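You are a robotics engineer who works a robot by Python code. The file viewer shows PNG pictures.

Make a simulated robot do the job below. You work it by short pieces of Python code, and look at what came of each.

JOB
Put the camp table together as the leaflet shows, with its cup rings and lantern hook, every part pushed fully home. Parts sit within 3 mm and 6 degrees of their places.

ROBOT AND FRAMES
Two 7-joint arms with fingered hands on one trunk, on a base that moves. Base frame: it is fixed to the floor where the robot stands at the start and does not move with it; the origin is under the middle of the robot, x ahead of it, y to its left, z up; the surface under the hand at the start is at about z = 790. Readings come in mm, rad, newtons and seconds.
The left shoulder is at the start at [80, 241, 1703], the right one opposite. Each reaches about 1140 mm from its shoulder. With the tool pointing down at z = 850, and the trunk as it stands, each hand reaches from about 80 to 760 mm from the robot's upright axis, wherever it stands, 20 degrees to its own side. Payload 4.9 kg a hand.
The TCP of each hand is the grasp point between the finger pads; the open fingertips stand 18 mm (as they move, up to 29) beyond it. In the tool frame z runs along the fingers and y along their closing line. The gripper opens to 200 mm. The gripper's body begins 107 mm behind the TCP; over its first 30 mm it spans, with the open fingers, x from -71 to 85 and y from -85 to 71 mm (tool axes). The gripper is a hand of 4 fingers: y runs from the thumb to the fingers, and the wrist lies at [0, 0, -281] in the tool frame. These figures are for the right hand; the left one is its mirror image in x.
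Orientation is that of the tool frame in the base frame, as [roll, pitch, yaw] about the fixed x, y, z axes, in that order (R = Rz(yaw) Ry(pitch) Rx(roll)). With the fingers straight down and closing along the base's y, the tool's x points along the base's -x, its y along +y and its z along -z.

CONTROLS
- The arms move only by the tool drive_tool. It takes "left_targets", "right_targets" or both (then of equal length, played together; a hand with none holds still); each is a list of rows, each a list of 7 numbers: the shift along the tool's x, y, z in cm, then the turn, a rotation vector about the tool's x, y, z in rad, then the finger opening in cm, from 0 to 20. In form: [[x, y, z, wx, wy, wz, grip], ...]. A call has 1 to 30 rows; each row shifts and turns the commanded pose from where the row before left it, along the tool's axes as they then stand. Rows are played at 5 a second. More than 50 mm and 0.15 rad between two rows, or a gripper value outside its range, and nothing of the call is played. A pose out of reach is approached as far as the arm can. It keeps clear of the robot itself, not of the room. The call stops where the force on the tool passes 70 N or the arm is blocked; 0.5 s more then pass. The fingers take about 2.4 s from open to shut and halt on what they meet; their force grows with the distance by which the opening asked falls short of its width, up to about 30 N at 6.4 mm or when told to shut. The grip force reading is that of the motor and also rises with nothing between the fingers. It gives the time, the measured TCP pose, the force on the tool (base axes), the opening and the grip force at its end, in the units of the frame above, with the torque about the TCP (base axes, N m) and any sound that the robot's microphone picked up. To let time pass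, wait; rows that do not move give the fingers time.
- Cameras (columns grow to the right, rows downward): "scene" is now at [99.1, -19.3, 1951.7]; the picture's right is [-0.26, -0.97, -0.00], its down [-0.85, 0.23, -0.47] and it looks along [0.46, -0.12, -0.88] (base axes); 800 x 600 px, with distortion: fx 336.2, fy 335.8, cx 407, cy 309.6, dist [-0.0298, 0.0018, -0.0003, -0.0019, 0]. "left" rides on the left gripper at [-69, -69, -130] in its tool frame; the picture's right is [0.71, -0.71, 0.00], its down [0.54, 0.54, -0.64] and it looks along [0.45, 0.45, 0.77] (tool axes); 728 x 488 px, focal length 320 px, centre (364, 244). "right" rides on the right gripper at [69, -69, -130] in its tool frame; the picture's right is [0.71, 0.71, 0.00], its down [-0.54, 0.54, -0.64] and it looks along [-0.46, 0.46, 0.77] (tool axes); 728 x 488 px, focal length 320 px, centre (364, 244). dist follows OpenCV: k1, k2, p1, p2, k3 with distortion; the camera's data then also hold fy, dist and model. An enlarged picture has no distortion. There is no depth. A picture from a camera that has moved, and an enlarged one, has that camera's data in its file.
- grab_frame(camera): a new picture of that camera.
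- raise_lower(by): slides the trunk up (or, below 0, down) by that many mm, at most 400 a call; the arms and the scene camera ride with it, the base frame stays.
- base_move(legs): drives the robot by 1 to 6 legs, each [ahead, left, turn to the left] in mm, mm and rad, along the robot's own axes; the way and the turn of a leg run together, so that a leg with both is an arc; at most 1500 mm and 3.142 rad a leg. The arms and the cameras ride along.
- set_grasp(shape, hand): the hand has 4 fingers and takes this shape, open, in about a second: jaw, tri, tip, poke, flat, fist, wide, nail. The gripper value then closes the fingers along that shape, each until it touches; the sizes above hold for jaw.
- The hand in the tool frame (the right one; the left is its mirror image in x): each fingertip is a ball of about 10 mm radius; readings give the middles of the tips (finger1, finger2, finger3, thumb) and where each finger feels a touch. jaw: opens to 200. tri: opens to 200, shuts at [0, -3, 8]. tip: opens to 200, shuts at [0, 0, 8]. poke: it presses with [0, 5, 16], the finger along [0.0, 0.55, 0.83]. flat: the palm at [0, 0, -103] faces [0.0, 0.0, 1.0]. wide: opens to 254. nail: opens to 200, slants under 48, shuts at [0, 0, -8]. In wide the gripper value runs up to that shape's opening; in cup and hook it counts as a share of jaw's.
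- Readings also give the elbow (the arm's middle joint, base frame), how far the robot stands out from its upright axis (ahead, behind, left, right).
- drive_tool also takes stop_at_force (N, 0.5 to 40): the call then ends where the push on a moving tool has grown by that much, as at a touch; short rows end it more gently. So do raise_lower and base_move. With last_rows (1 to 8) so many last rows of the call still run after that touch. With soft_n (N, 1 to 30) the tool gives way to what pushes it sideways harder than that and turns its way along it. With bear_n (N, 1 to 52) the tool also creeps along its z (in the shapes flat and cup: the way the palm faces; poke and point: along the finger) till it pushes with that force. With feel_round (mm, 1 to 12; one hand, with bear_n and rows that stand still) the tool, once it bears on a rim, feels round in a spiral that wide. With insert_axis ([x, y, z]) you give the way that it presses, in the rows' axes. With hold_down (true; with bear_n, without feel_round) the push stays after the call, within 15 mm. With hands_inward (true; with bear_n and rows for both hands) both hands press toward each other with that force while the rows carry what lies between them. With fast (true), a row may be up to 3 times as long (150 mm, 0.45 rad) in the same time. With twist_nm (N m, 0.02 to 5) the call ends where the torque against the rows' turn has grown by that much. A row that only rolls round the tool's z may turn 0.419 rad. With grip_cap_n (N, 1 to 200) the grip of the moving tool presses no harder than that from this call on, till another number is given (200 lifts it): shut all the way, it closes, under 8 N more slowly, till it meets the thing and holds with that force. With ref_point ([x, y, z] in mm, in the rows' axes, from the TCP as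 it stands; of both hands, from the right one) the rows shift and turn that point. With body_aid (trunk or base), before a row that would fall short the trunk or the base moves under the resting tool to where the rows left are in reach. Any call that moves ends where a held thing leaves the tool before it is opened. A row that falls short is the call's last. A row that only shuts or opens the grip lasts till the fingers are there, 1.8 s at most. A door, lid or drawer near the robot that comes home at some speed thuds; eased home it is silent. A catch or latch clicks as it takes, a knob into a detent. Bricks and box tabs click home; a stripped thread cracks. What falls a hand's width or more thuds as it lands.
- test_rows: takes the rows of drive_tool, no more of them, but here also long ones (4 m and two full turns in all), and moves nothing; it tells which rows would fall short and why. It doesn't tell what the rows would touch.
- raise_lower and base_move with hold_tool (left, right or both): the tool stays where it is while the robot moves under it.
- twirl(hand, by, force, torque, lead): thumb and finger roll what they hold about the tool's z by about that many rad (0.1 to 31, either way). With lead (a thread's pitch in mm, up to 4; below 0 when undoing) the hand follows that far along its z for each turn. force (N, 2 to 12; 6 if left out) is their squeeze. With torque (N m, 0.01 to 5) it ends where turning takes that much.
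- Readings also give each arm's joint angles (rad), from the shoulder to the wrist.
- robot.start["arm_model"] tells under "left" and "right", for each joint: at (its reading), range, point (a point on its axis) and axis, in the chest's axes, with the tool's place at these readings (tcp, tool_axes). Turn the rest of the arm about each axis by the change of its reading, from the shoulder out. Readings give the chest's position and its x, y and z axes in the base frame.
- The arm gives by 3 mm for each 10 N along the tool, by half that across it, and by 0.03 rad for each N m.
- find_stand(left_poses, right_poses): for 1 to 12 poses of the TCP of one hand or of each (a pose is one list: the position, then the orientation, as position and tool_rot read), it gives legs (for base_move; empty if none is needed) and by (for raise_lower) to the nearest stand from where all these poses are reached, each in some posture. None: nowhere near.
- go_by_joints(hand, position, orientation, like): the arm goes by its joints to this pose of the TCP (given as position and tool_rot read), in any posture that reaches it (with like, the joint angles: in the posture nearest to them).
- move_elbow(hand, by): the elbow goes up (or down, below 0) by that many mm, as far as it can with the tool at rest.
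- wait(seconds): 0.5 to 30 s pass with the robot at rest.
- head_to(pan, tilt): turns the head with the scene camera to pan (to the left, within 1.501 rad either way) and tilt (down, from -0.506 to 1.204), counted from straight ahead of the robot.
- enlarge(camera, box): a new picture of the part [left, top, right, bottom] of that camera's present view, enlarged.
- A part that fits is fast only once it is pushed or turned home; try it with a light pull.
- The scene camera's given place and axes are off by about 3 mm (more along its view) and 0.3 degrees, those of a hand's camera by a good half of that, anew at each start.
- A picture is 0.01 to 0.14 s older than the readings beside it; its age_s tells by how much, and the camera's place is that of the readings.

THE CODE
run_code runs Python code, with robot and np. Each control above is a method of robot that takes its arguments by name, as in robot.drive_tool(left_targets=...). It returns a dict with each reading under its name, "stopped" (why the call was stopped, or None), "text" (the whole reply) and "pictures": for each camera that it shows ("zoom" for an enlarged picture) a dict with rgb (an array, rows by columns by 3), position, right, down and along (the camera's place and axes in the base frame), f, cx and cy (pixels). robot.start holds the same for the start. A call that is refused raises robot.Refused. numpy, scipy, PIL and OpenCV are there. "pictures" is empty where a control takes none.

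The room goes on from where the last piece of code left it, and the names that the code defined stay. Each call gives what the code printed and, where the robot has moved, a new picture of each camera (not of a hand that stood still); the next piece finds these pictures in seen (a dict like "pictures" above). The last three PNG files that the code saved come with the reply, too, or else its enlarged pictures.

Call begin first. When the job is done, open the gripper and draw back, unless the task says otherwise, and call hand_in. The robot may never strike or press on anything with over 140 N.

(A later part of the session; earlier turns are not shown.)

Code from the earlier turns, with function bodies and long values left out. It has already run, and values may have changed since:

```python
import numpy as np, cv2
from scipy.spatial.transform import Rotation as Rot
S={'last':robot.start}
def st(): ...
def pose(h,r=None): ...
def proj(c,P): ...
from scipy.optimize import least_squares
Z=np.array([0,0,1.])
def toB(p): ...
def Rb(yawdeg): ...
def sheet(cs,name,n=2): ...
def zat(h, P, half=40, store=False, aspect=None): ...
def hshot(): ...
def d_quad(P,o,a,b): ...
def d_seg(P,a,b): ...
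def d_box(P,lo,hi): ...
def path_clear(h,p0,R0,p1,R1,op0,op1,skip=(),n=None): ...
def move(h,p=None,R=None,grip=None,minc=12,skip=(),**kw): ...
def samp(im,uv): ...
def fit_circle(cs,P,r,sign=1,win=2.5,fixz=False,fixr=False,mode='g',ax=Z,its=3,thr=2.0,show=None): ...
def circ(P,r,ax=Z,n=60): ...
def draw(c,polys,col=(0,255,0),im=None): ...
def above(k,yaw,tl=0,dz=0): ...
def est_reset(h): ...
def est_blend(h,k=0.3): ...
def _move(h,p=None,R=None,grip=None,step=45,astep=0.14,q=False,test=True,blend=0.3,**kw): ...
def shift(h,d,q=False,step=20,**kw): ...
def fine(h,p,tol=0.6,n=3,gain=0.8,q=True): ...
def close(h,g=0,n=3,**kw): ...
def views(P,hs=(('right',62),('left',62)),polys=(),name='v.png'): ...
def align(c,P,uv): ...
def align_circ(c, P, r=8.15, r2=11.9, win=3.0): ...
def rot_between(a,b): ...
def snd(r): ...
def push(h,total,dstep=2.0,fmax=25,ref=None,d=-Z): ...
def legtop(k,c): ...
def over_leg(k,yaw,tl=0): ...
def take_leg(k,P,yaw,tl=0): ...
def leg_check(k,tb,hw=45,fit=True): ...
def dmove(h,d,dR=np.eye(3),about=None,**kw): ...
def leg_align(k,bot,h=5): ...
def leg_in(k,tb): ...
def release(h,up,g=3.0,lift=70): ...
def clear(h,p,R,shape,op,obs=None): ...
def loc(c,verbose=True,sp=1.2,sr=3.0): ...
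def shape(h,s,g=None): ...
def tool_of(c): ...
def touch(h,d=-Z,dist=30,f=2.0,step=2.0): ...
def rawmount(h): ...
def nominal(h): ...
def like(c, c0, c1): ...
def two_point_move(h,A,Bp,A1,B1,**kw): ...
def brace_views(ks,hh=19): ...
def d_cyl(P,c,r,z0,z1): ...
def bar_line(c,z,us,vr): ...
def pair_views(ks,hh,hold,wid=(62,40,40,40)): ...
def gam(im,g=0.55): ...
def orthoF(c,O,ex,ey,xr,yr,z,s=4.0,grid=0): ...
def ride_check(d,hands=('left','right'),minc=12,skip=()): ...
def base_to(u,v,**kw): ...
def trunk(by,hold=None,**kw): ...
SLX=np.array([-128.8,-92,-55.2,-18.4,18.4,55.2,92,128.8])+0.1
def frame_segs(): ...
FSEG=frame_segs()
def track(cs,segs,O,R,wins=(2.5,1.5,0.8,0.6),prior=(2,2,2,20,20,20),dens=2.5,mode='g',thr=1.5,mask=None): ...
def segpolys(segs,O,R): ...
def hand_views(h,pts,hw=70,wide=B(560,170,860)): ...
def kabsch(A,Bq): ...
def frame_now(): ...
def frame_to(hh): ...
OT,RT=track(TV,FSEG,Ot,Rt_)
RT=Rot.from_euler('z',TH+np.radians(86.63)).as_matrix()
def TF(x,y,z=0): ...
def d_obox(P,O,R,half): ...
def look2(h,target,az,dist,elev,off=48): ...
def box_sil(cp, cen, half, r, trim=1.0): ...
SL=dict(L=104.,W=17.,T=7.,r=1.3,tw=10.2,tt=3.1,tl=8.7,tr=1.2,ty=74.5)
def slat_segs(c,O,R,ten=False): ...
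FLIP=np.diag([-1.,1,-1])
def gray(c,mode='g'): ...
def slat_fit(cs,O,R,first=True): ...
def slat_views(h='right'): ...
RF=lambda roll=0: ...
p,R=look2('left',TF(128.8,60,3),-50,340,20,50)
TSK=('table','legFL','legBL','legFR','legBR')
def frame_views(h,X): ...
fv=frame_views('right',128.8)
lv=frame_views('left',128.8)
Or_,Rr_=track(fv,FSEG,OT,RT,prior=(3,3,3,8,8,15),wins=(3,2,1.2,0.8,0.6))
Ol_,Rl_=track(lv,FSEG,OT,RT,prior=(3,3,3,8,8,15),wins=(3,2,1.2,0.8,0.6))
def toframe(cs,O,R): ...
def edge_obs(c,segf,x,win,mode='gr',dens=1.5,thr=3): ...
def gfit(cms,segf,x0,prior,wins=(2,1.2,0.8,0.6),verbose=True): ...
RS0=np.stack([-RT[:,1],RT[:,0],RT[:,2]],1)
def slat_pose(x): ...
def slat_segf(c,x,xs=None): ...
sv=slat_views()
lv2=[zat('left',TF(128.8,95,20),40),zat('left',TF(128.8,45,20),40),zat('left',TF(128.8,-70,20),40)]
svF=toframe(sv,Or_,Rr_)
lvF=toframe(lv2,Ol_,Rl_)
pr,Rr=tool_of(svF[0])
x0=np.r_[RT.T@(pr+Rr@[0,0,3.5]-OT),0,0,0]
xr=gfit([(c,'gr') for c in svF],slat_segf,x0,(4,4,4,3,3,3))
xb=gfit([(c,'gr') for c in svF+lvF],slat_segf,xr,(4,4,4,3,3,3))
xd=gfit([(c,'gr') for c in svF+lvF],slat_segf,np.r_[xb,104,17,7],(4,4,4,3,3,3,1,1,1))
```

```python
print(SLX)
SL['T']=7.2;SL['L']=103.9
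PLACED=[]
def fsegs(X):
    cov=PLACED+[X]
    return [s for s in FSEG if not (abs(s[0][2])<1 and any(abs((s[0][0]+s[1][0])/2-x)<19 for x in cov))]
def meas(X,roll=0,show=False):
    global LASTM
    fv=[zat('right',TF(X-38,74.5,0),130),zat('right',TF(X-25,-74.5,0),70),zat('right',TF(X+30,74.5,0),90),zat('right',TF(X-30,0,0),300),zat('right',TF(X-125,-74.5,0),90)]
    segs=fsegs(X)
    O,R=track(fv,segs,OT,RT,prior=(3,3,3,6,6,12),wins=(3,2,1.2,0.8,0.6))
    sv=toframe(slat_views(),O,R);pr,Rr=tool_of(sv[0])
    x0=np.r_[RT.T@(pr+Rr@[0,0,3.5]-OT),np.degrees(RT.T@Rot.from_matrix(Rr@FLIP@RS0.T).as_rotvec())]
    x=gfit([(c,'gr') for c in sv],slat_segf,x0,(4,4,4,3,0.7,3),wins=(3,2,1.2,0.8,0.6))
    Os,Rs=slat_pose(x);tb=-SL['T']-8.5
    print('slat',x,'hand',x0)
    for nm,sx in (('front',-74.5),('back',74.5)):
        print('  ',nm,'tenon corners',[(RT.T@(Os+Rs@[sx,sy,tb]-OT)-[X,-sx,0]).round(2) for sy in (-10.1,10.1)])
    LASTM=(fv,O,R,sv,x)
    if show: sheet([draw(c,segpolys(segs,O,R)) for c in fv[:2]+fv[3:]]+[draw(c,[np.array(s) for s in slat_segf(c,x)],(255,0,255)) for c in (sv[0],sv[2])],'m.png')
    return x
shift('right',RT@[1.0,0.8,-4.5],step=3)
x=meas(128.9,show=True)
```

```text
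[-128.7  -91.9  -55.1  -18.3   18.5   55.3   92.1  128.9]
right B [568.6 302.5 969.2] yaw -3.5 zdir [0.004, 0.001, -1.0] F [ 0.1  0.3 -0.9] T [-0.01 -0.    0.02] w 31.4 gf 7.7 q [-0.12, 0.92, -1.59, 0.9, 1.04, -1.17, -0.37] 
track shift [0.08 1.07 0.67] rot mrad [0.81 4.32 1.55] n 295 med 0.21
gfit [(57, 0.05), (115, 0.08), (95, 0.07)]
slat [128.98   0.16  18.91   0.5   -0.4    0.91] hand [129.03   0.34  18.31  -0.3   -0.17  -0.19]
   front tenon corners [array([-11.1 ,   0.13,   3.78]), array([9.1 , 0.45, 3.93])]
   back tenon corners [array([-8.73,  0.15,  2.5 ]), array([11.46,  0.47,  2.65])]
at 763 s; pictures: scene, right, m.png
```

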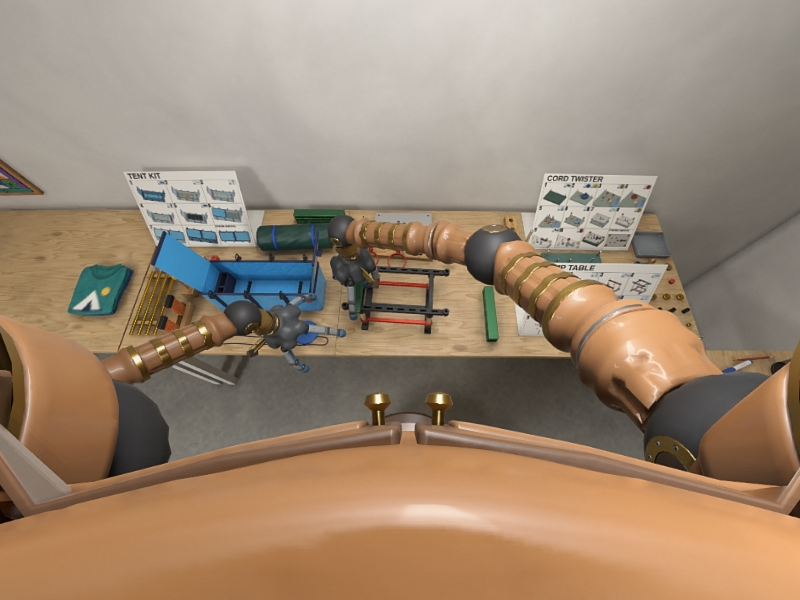

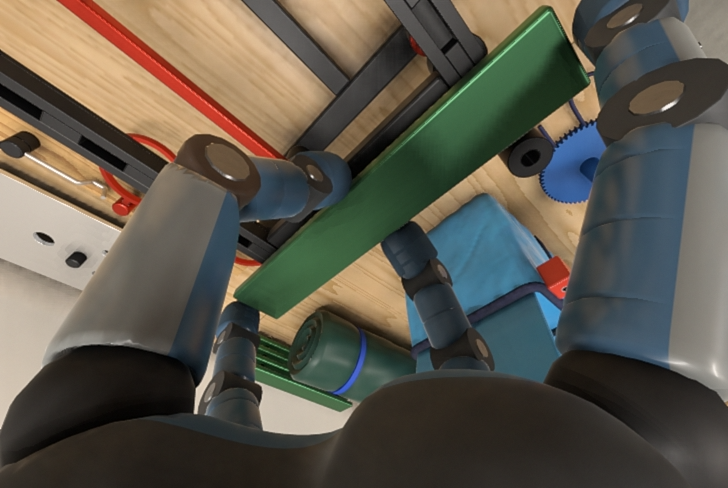

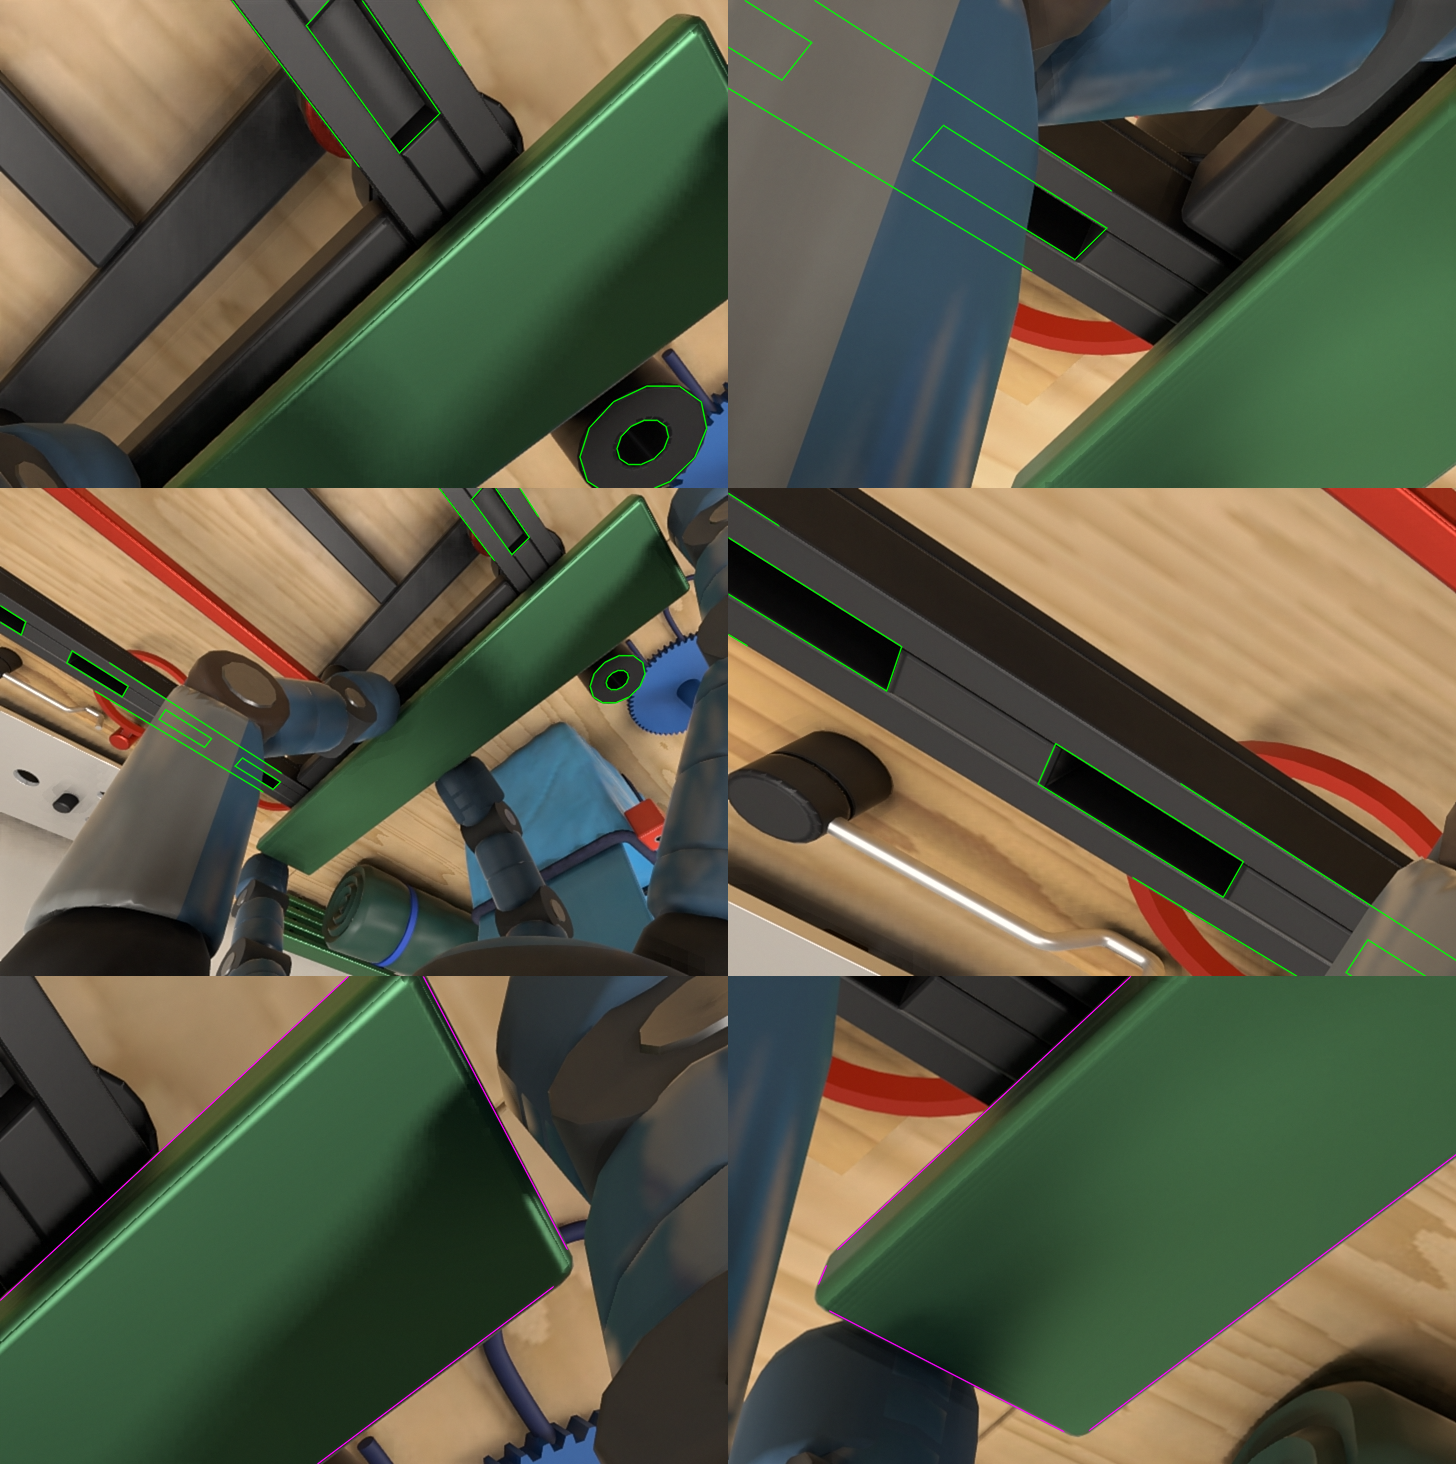

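```python
r=st();print(r['text'])
x=meas(128.9)
r=st();print(r['right_fingertips'])
x=meas(128.9)
```

```text
time: 763.8
left_position: [494.0, 329.0, 977.5]
left_tool_rot: [2.892, -0.244, -0.312]
left_ft_force: [0.0, -0.3, -0.6]
left_mean force: [0.18, -0.27, -0.5]
left_torque: [0.0, 0.0, 0.01]
left_gripper_width: 199.0
left_finger_force: 0.0
left_shape: jaw
left_fingertips: [[-108.8, -0.3, 7.9], [-0.9, 109.6, 7.5], [110.2, -0.1, 7.9], [0.4, -109.7, 8.7]]
left_joint angles: [1.557, 1.051, -2.396, 1.899, 0.75, -0.764, -0.894]
left_elbow: [245.7, 709.7, 1452.8]
right_position: [627.6, 144.8, 969.3]
right_tool_rot: [3.141, 0.0, 2.821]
right_ft_force: [0.8, -1.0, 0.2]
right_mean force: [-0.03, -0.1, -0.14]
right_torque: [0.02, 0.02, 0.02]
right_gripper_width: 31.2
right_finger_force: 8.0
right_shape: tip
right_fingertips: [[116.0, 0.5, 6.3], [-0.2, 25.2, 8.1], [-115.4, -0.4, 6.5], [0.1, -24.9, 8.2]]
right_touch: [-, [0.3, 18.6, 8.3], -, [0.5, -16.5, 8.5]]
right_joint angles: [-0.115, 0.925, -1.593, 0.902, 1.042, -1.166, -0.37]
right_elbow: [356.9, -118.3, 1431.4]
trunk travel left (down, up): [-720.0, 120.0]
robot x, y, heading: [-18.3, 144.3, -0.257]
stands out: [753.0, 300.0, 708.0, 323.0]
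chest position: [-11.5, 144.9, 1704.0]
chest axes: [[0.9678, -0.2518, -0.0036], [0.2518, 0.9678, -0.0024], [0.0041, 0.0014, 1.0]]
head pan, tilt: [0.0, 1.15]
track shift [0.06 0.99 0.79] rot mrad [0.59 5.26 1.46] n 292 med 0.21
gfit [(57, 0.04), (106, 0.07), (96, 0.07)]
slat [129.09  -0.11  18.6    0.35  -0.02   0.2 ] hand [128.98   0.21  18.29  -0.39  -0.21  -0.17]
   front tenon corners [array([-10.16,  -0.06,   3.35]), array([10.04,  0.01,  3.36])]
   back tenon corners [array([-9.64, -0.05,  2.45]), array([10.56,  0.02,  2.46])]
[[116.0, 0.5, 6.3], [-0.2, 25.2, 8.1], [-115.4, -0.4, 6.5], [0.1, -24.9, 8.2]]
track shift [0.1  1.02 0.75] rot mrad [0.57 4.88 1.52] n 290 med 0.19
gfit [(56, 0.04), (105, 0.07), (96, 0.07)]
slat [129.12  -0.12  18.58   0.41   0.08   0.11] hand [129.03   0.27  18.32  -0.37  -0.21  -0.17]
   front tenon corners [array([-10.05,  -0.03,   3.44]), array([10.15,  0.01,  3.41])]
   back tenon corners [array([-9.75, -0.03,  2.36]), array([10.45,  0.01,  2.33])]
at 764 s; pictures: scene, 1105_zoom.png, 1107_zoom.png, 1109_zoom.png
```

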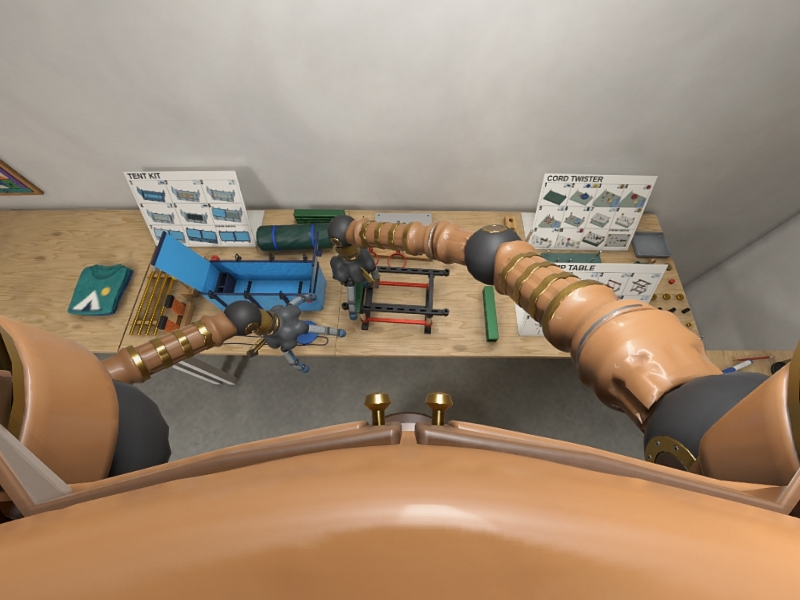

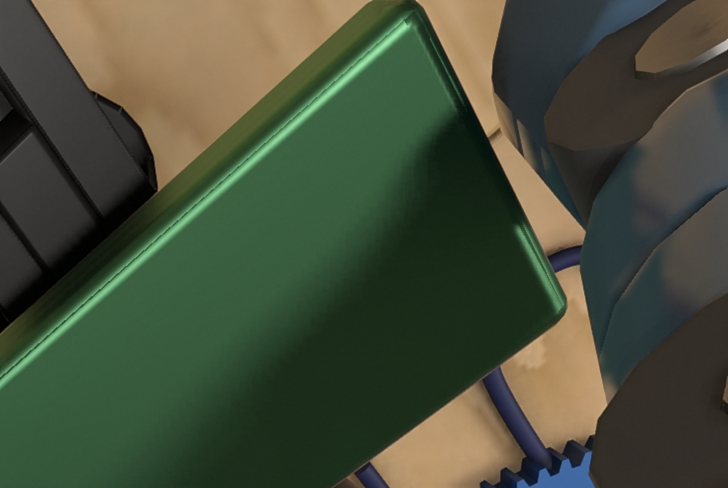

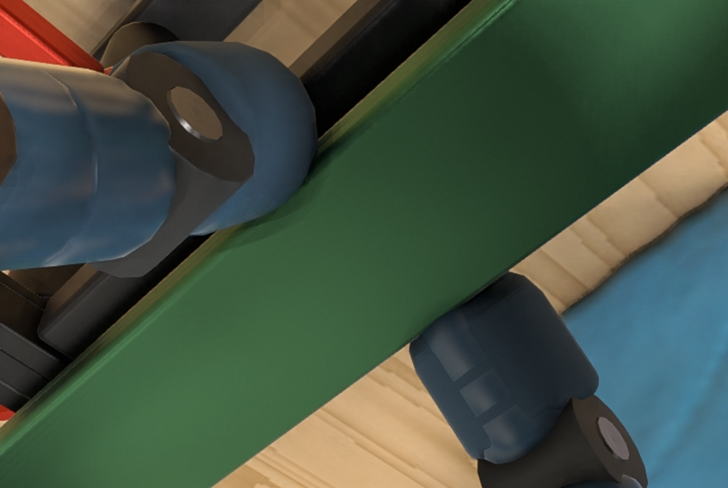

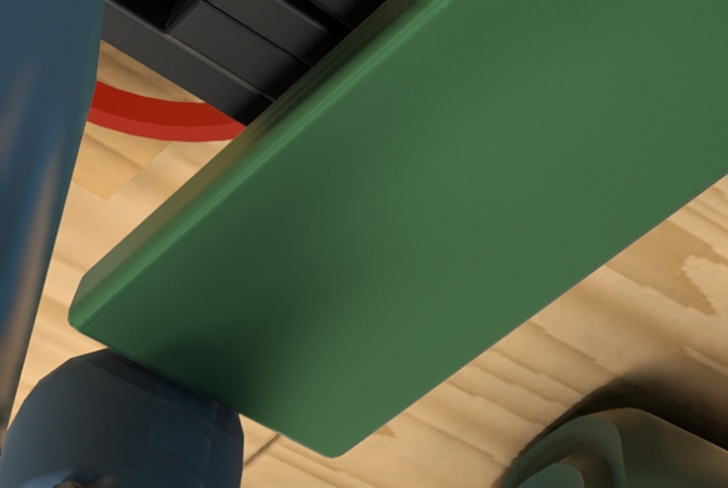

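```python
r=push('right',7.5,dstep=1.5,fmax=2.0)
st()
x=meas(128.9)
lv=[zat('left',TF(128.8,74.5,8),40),zat('left',TF(128.8,0,8),110)]
sheet([gam(c['rgb'])[::-1,::-1] for c in lv],'a.png')
```

```text
z 968.8 F [ 0.3 -0.4 -0.4] T [-0.01 -0.02 -0.01] w 31.1 
  z 966.8 F [ 0.   0.4 -0.3] T [ 0.01 -0.02 -0.02] w 31.1 
  z 965.6 F [ 0.2  0.1 -0.1] T [-0.01 -0.01 -0.03] w 30.9 
  z 965.3 F [-0.   0.8  0. ] T [ 0.06  0.01 -0.03] w 30.9 
  z 963.1 F [0.3 2.  1.2] T [ 0.04 -0.02  0.07] w 31.0 
track shift [0.73 0.23 0.49] rot mrad [-1.6   4.32  1.72] n 272 med 0.19
gfit [(56, 0.05), (115, 0.06), (95, 0.1)]
slat [128.23  -0.08  12.57   1.72  -0.73   0.14] hand [128.27   0.59  11.84  -0.33  -0.23  -0.18]
   front tenon corners [array([-10.77,   0.34,  -1.02]), array([ 9.43,  0.38, -0.76])]
   back tenon corners [array([-10.37,   0.4 ,  -5.48]), array([ 9.83,  0.45, -5.22])]
at 770 s; pictures: scene, right, a.png
```

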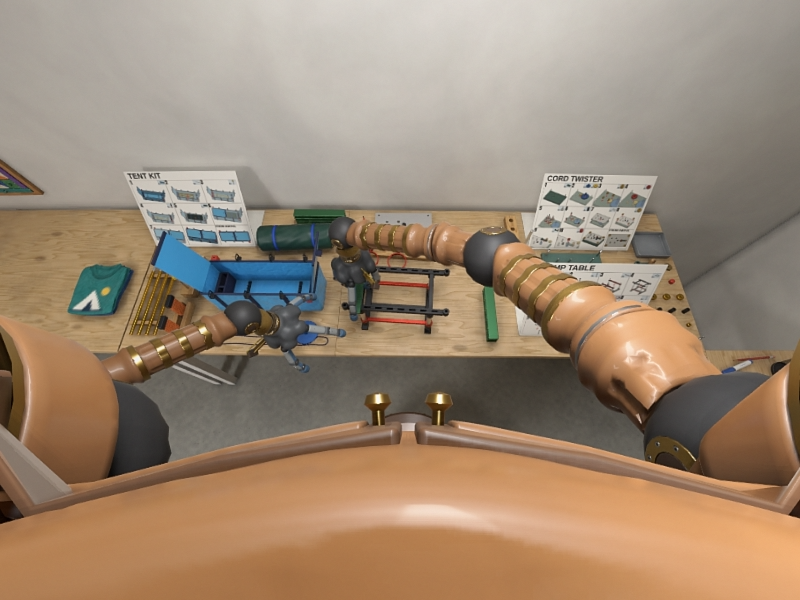

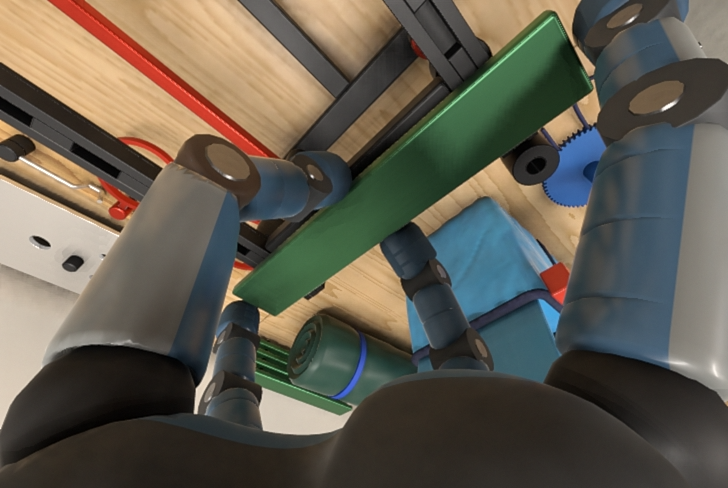

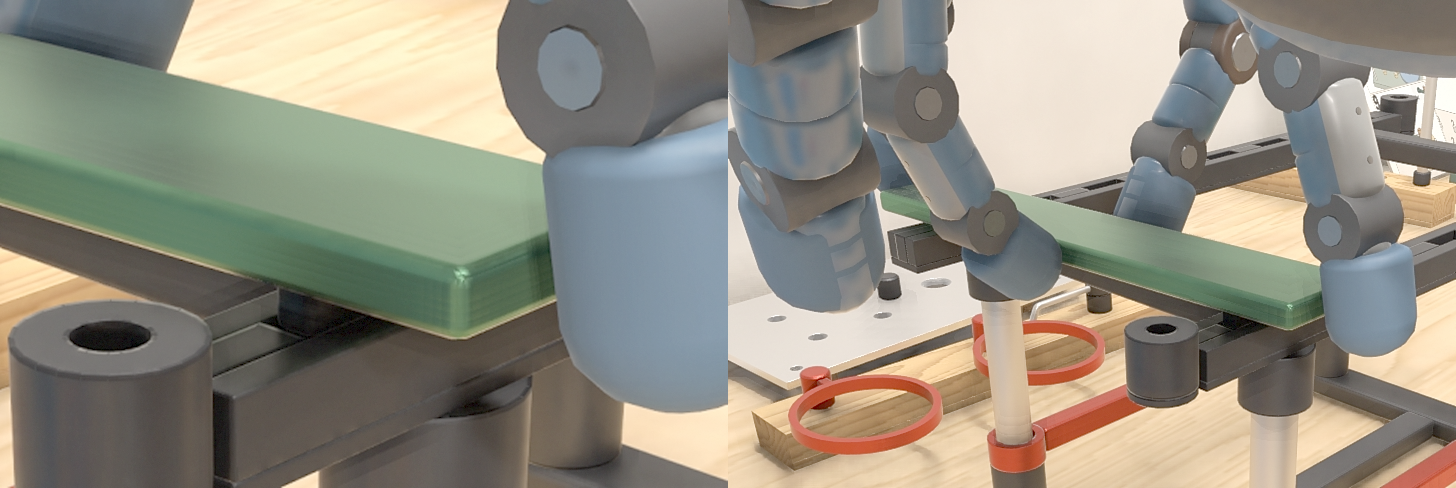

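```python
shift('right',RT@[0.9,-0.3,-0.7],step=3);st()
print(toB(S['last']['right_mean force']))
x=meas(128.9)
close('right',3.9,3);st()
x=meas(128.9)
lv=[zat('left',TF(128.8,74.5,8),40),zat('left',TF(128.8,0,8),110)]
sheet([gam(c['rgb'])[::-1,::-1] for c in lv],'a.png')
```

```text
right B [568.2 302.7 962.2] yaw -3.3 zdir [0.002, 0.002, -1.0] F [ 0.1 -0.1 -0.2] T [-0.04  0.02 -0.02] w 31.0 gf 8.1 q [-0.13, 0.92, -1.59, 0.87, 1.04, -1.15, -0.38] 
[-0.01  0.44 -0.54]
track shift [0.11 0.3  1.24] rot mrad [-0.34  5.1   2.94] n 269 med 0.19
gfit [(57, 0.04), (124, 0.08), (96, 0.09)]
slat [128.59  -0.45  11.2    1.75  -0.71  -0.02] hand [128.91   0.1   10.65  -0.39  -0.15  -0.23]
   front tenon corners [array([-10.2 ,   0.  ,  -2.34]), array([10.  , -0.01, -2.09])]
   back tenon corners [array([-10.23,   0.07,  -6.88]), array([ 9.97,  0.06, -6.63])]
right B [568.9 303.3 962.5] yaw -3.4 zdir [0.002, 0.0, -1.0] F [ 0.   0.3 -1. ] T [-0.02  0.01 -0.01] w 38.4 gf 0.1 q [-0.13, 0.92, -1.58, 0.87, 1.04, -1.15, -0.38] 
   tips [[144.9, -0.7, -12.4], [0.1, 28.5, 8.0], [-145.8, -0.3, -12.3], [0.1, -29.0, 7.8]]
track shift [0.15 0.26 1.16] rot mrad [-0.15  4.72  2.74] n 275 med 0.2
gfit [(61, 0.04), (156, 0.04), (76, 0.09)]
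slat [132.88   1.3    2.14  -0.26   0.2   -0.25] hand [129.3   -0.26  10.43  -0.39  -0.14  -0.21]
   front tenon corners [array([ -5.85,   1.27, -13.87]), array([ 14.35,   1.18, -13.94])]
   back tenon corners [array([ -6.51,   1.27, -13.18]), array([ 13.69,   1.19, -13.25])]
at 773 s; pictures: scene, right, a.png
```

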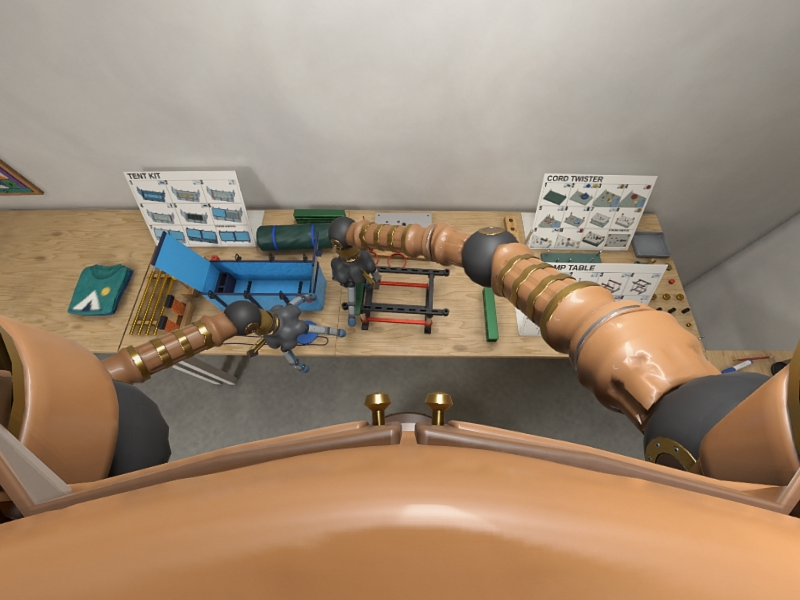

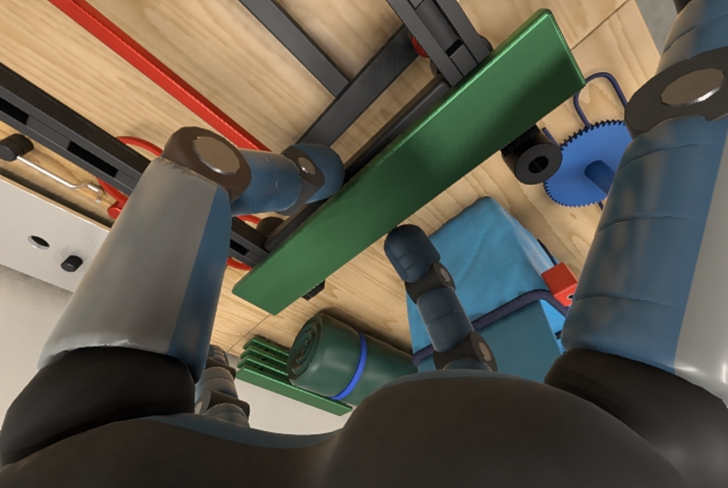

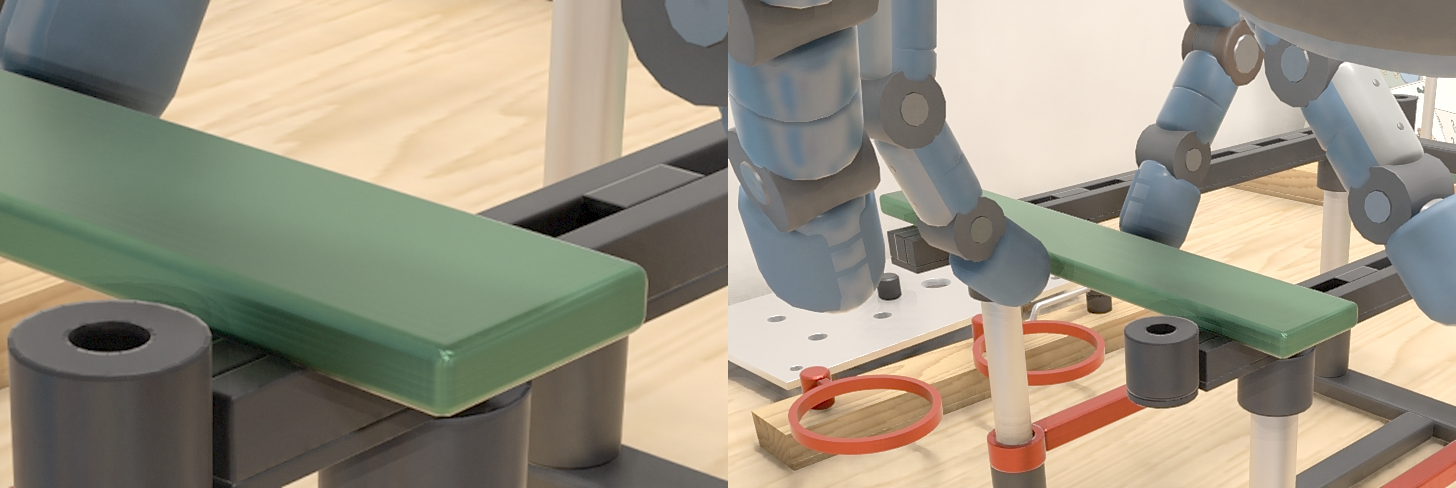

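```python
def seated(X,hs=('right','left')):
    cms=[]
    if 'right' in hs:
        fv=[zat('right',TF(X-38,74.5,0),130),zat('right',TF(X-25,-74.5,0),70),zat('right',TF(X+30,74.5,0),90),zat('right',TF(X-30,0,0),300),zat('right',TF(X-125,-74.5,0),90)]
        O,R=track(fv,fsegs(X),OT,RT,prior=(3,3,3,6,6,12),wins=(3,2,1.2,0.8,0.6))
        cms+=toframe([zat('right',TF(X,y,5),hw) for y,hw in ((92,90),(0,110),(-75,60))],O,R)
    if 'left' in hs:
        lv=frame_views('left',X);O,R=track(lv,fsegs(X),OT,RT,prior=(3,3,3,8,8,15),wins=(3,2,1.2,0.8,0.6))
        cms+=toframe([zat('left',TF(X,y,5),40) for y in (95,45,-80)],O,R)
    x=gfit([(c,'gr') for c in cms],slat_segf,np.array([X,0,7.5,0,0,0]),(1,1,4,3,1,1),wins=(2,1.2,0.8,0.6));print('seated fit',x);return x
x=seated(128.9)
est_reset('right');shift('right',[0,0,22],step=10)
close('right',0.5,3)
r=touch('right',dist=14,f=1.5,step=2);print(RT.T@(pose('right')[0]-OT))
r=push('right',8,dstep=1.0,fmax=22)
```

```text
track shift [0.04 0.1  1.2 ] rot mrad [1.   3.92 1.86] n 278 med 0.21
track shift [-0.07  1.84  1.29] rot mrad [-0.07 -1.45 -3.53] n 523 med 0.2
gfit [(60, 0.03), (141, 0.04), (97, 0.12), (91, 0.05), (152, 0.1), (129, 0.22)]
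seated fit [129.26  -0.44   7.87   0.03   0.1   -0.1 ]
right B [568.9 303.2 985.4] yaw -3.5 zdir [0.002, 0.002, -1.0] F [ 0.  -0.1  0. ] T [-0.02  0.01  0.  ] w 38.4 gf 0.1 q [-0.09, 0.94, -1.61, 0.95, 1.05, -1.19, -0.34] 
right B [568.5 303.4 985.5] yaw -3.5 zdir [0.0, 0.003, -1.0] F [ 0.6 -1.2 -0.6] T [-0.   -0.02  0.  ] w 4.2 gf 0.1 q [-0.09, 0.94, -1.61, 0.95, 1.05, -1.19, -0.35] 
   tips [[142.6, 0.2, -10.3], [0.6, 11.8, 7.9], [-146.3, 1.0, -12.8], [0.1, -12.0, 8.1]]
right B [567.9 301.9 975.4] yaw -3.5 zdir [0.0, 0.001, -1.0] F [0.4 0.  1.6] T [-0.06  0.04 -0.02] w 4.2 gf 0.1 q [-0.11, 0.93, -1.61, 0.92, 1.05, -1.17, -0.36] STOP:stopped in row 6 (right hand): the force on the tool changed by as much as was asked; the commanded pose now lies on the row's line, as far along as the tool got
   >> heard: snap
[128.97   1.93  28.24]
  z 973.9 F [ 0.1 -0.1  2.3] T [-0.05  0.04  0.  ] w 4.9 
  z 974.6 F [-1.  -1.5  5.9] T [-0.03  0.01 -0.01] w 5.8 
  z 975.0 F [-1.3 -0.9  8.6] T [-0.07  0.11  0.  ] w 3.2 
  z 974.5 F [-1.5 -1.4  8.7] T [-0.03  0.04 -0.02] w 5.9 
  z 974.7 F [-2.  -1.  11.3] T [-0.    0.08 -0.02] w 4.8 
  z 974.6 F [-2.4 -1.  14.1] T [-0.07  0.08 -0.03] w 3.8 
   >> heard: pop
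  z 974.1 F [-0.4 -0.8 13.9] T [-0.08  0.02  0.03] w 5.9 
  z 973.0 F [-0.5 -1.4 18.2] T [-0.08  0.01  0.01] w 4.9
at 786 s; pictures: scene, right, 1202_zoom.png, 1204_zoom.png, 1206_zoom.png
```

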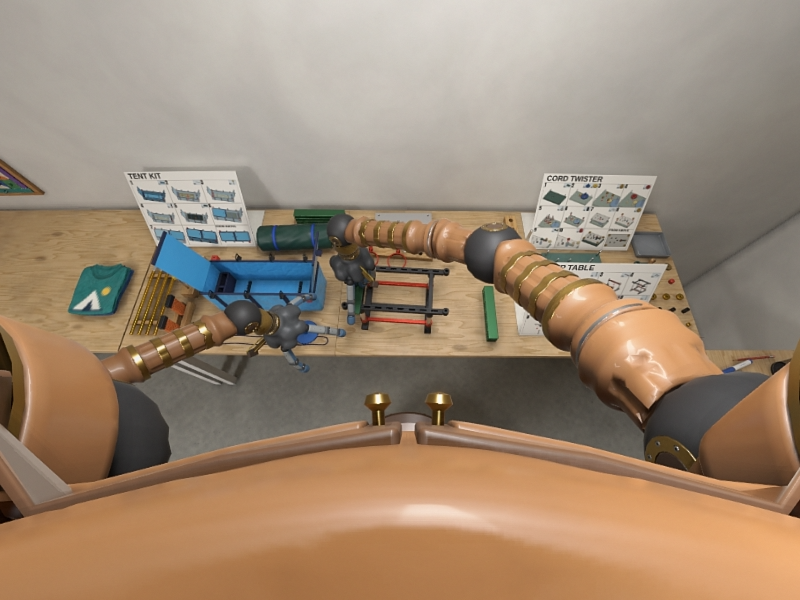

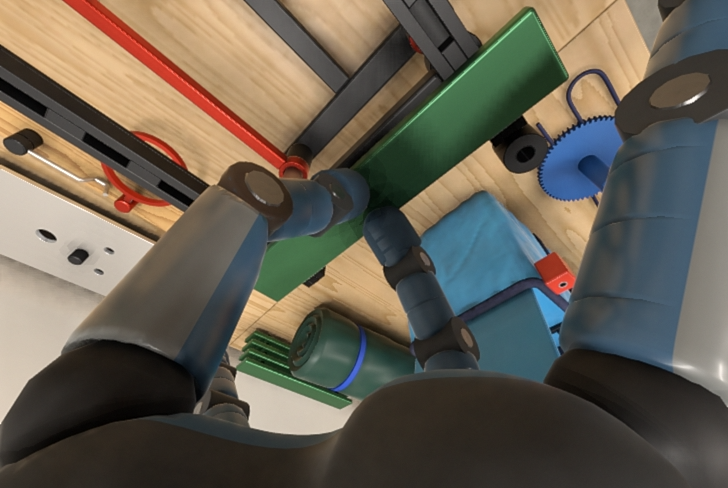

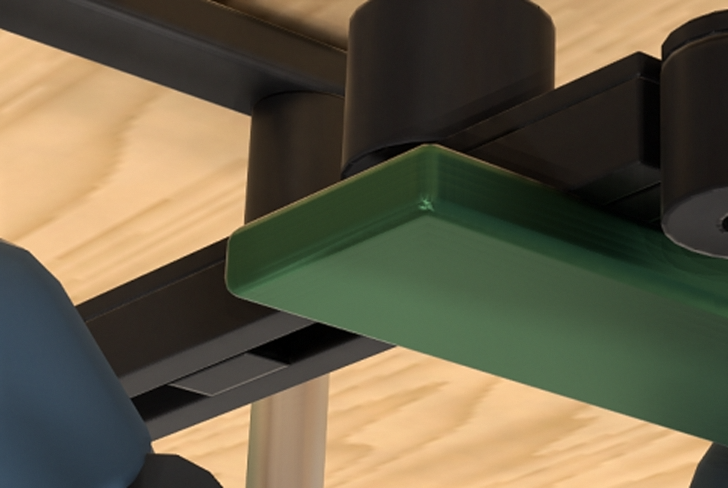

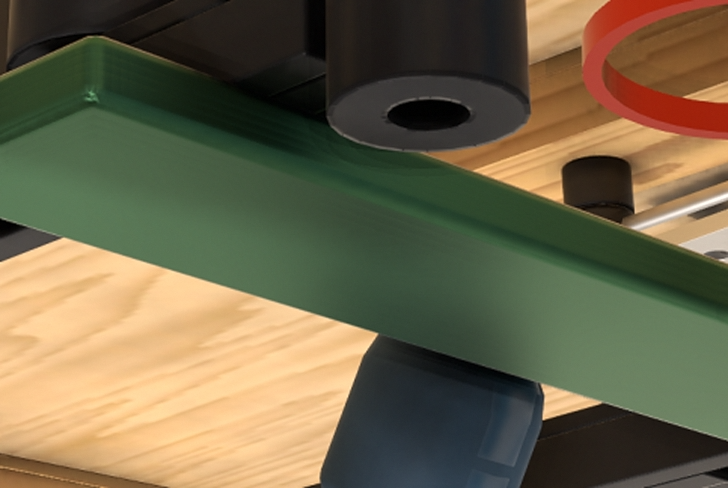

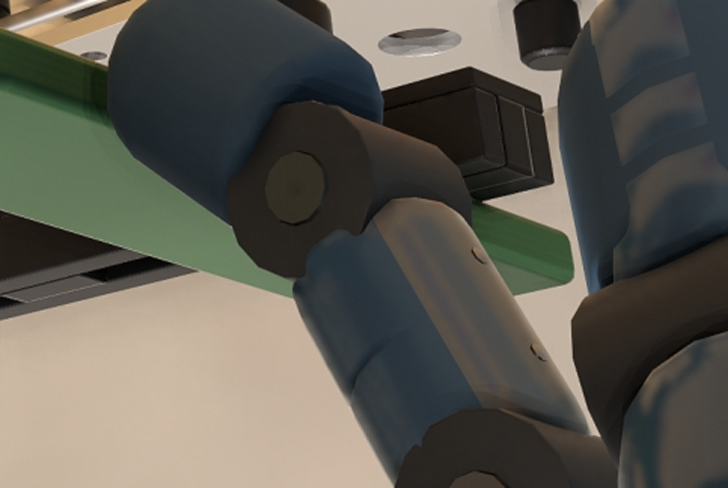

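```python
r=push('right',11,dstep=1.0,fmax=99,d=Z)
shift('right',[0,0,25],step=10)
close('right',6,2)
x=seated(128.9)
lv=[zat('left',TF(128.8,74.5,0),45),zat('left',TF(128.8,-74.5,0),45),zat('left',TF(0,0,-60),170),zat('left',TF(114,64,-90),70)]
sheet([gam(c['rgb'])[::-1,::-1] for c in lv],'a.png')
```

```text
  z 974.1 F [-0.4  0.5 16.5] T [-0.09  0.04 -0.04] w 4.4 
  z 974.0 F [-0.6 -1.6 13.6] T [-0.17  0.04  0.03] w 4.9 
  z 974.4 F [ 0.   0.3 11.2] T [-0.06 -0.03  0.01] w 3.7 
  z 974.0 F [0.4 0.8 9.9] T [-0.01  0.02  0.  ] w 6.8 
  z 974.4 F [0.9 1.1 8.5] T [ 0.    0.06 -0.03] w 4.8 
  z 975.5 F [-0.5  0.2  6.8] T [-0.    0.01  0.02] w 4.5 
  z 975.2 F [0.5 0.5 4. ] T [0.02 0.04 0.  ] w 6.1 
  z 975.3 F [-0.  -0.3  1.6] T [0.02 0.01 0.03] w 4.0 
  z 975.8 F [-0.2 -0.  -0. ] T [0.02 0.01 0.  ] w 4.0 
  z 975.8 F [ 0.   0.1 -0. ] T [-0.01  0.02  0.  ] w 4.0 
  z 977.7 F [-0.3 -0.2 -0.3] T [-0.03  0.01  0.01] w 4.0 
right B [ 569.8  303.2 1002.6] yaw -3.4 zdir [0.004, 0.002, -1.0] F [ 0.4  0.2 -0.4] T [-0.02  0.   -0.03] w 4.0 gf 0.0 q [-0.07, 0.95, -1.6, 1.01, 1.03, -1.23, -0.33] 
right B [ 569.8  303.5 1002.5] yaw -3.4 zdir [0.002, 0.002, -1.0] F [-0.4 -0.1 -0.3] T [-0.02  0.    0.01] w 60.0 gf 0.1 q [-0.07, 0.95, -1.6, 1.0, 1.03, -1.23, -0.33] 
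   tips [[142.6, 0.2, -10.3], [0.3, 39.9, 8.1], [-146.3, 1.0, -12.8], [-0.1, -39.7, 8.2]]
track shift [ 0.96  0.33 -0.67] rot mrad [3.27 4.15 2.46] n 330 med 0.21
track shift [-1.    3.38  0.97] rot mrad [ 0.79 13.54 -0.88] n 550 med 0.24
gfit [(77, 0.06), (151, 0.09), (83, 0.06), (93, 0.07), (153, 0.08), (142, 0.19)]
seated fit [128.65   0.06   8.75  -0.58  -0.02  -0.54]
at 801 s; pictures: scene, right, a.png
```

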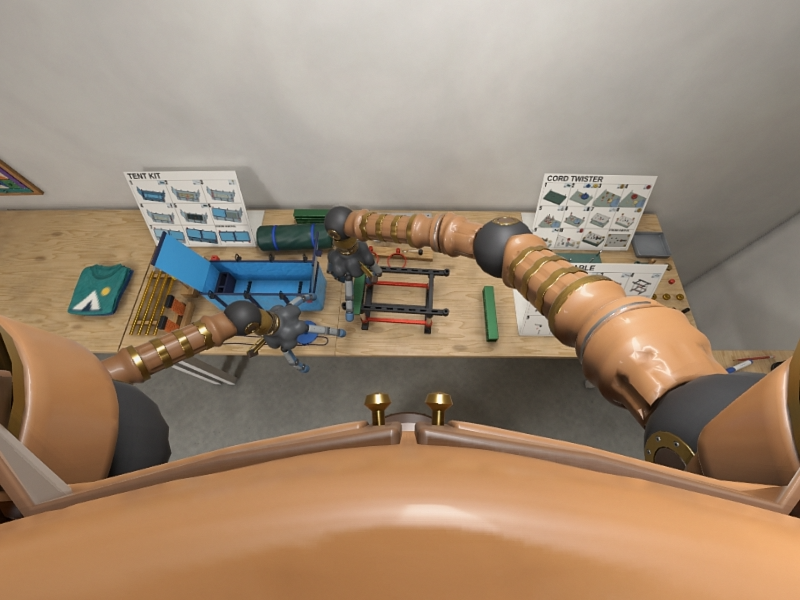

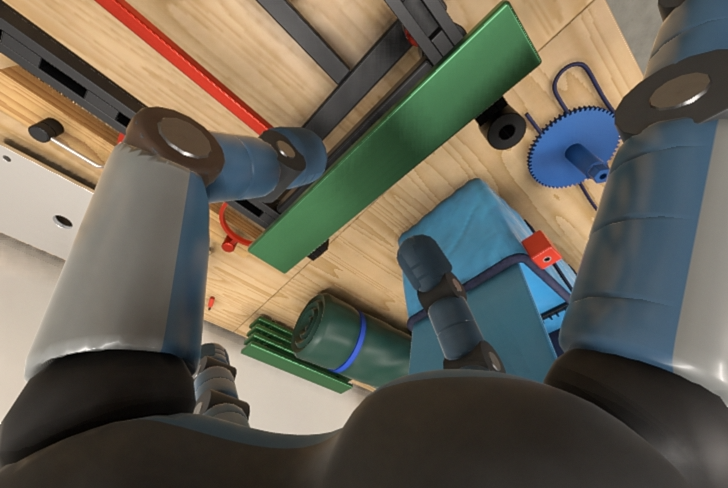

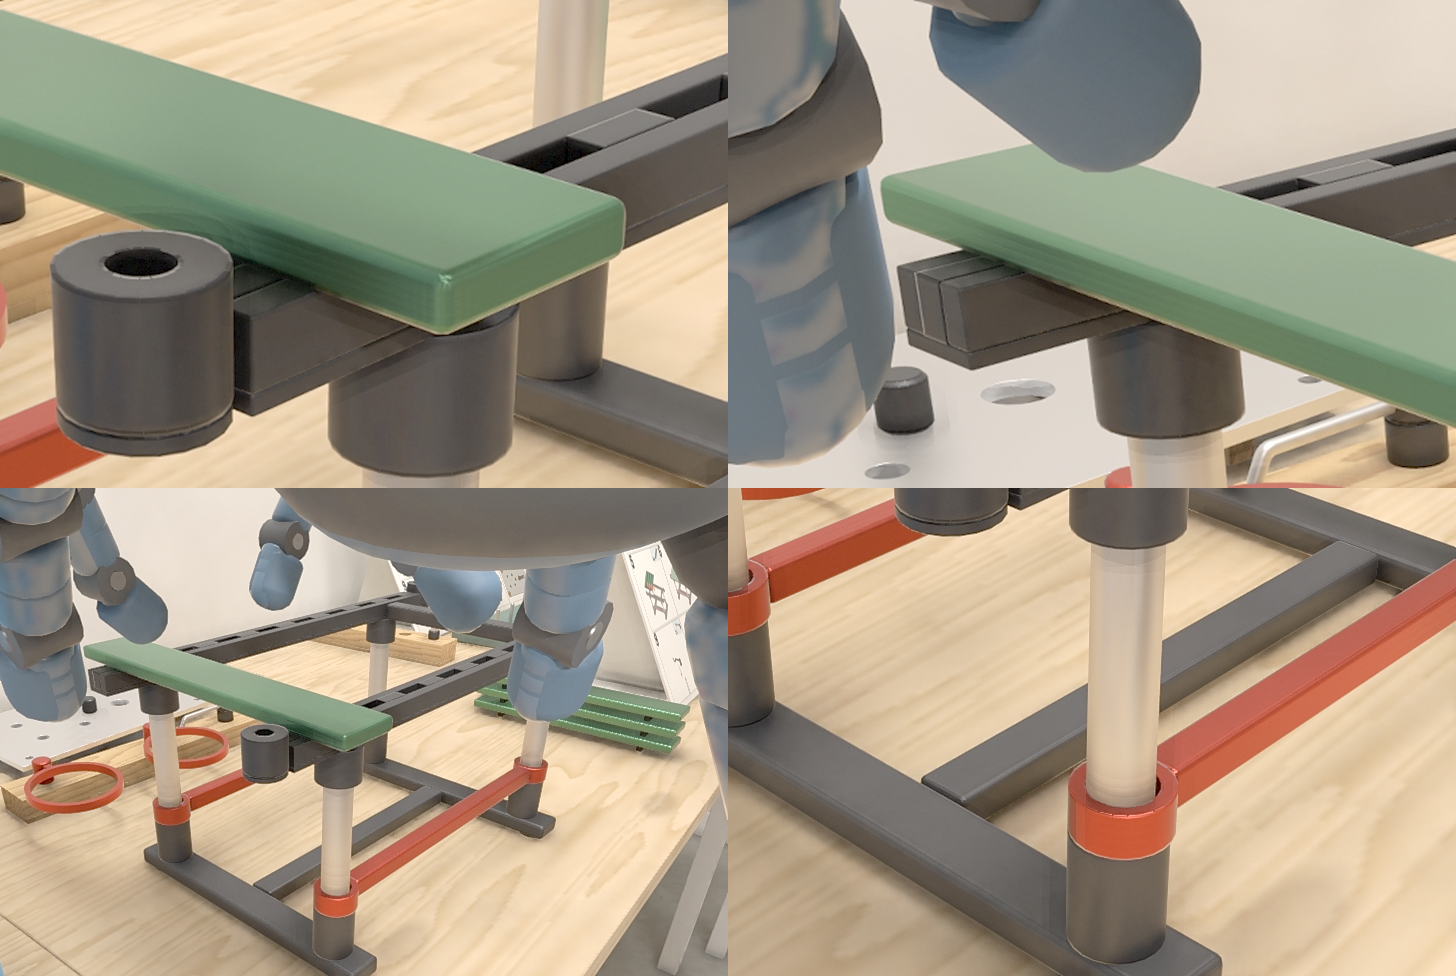

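```python
def warp_to(c_old,c_new):
    # c_new resampled into the pixel grid of c_old, assuming that the camera did not move
    s=c_new['f']/c_old['f'];M=np.array([[s,0,c_new['cx']-s*c_old['cx']],[0,s,c_new['cy']-s*c_old['cy']]])
    return cv2.warpAffine(c_new['rgb'],M,(728,488),flags=cv2.INTER_LINEAR|cv2.WARP_INVERSE_MAP)
outs=[]
for old,P in ((lv2[0],TF(128.8,95,20)),(lv2[2],TF(128.8,-70,20))):
    new=zat('left',P,44);w=warp_to(old,new)
    a=gam(old['rgb']).mean(2);b=gam(w).mean(2)
    outs.append(np.stack([a,b,b],2).astype(np.uint8)[::-1,::-1])
sheet(outs,'a.png')
xa=seated(128.9,('right',));xb=seated(128.9,('left',))
```

```text
track shift [ 0.95  0.42 -0.66] rot mrad [2.64 3.81 2.46] n 343 med 0.23
gfit [(78, 0.06), (145, 0.08), (96, 0.09)]
seated fit [130.17   1.57   5.52  -2.34   0.25  -1.43]
track shift [-0.96  3.23  1.84] rot mrad [-0.46  1.83 -1.61] n 639 med 0.22
gfit [(94, 0.08), (151, 0.08), (153, 0.15)]
seated fit [128.92  -0.37   7.98  -0.1    0.04  -0.09]
at 801 s; pictures: a.png
```

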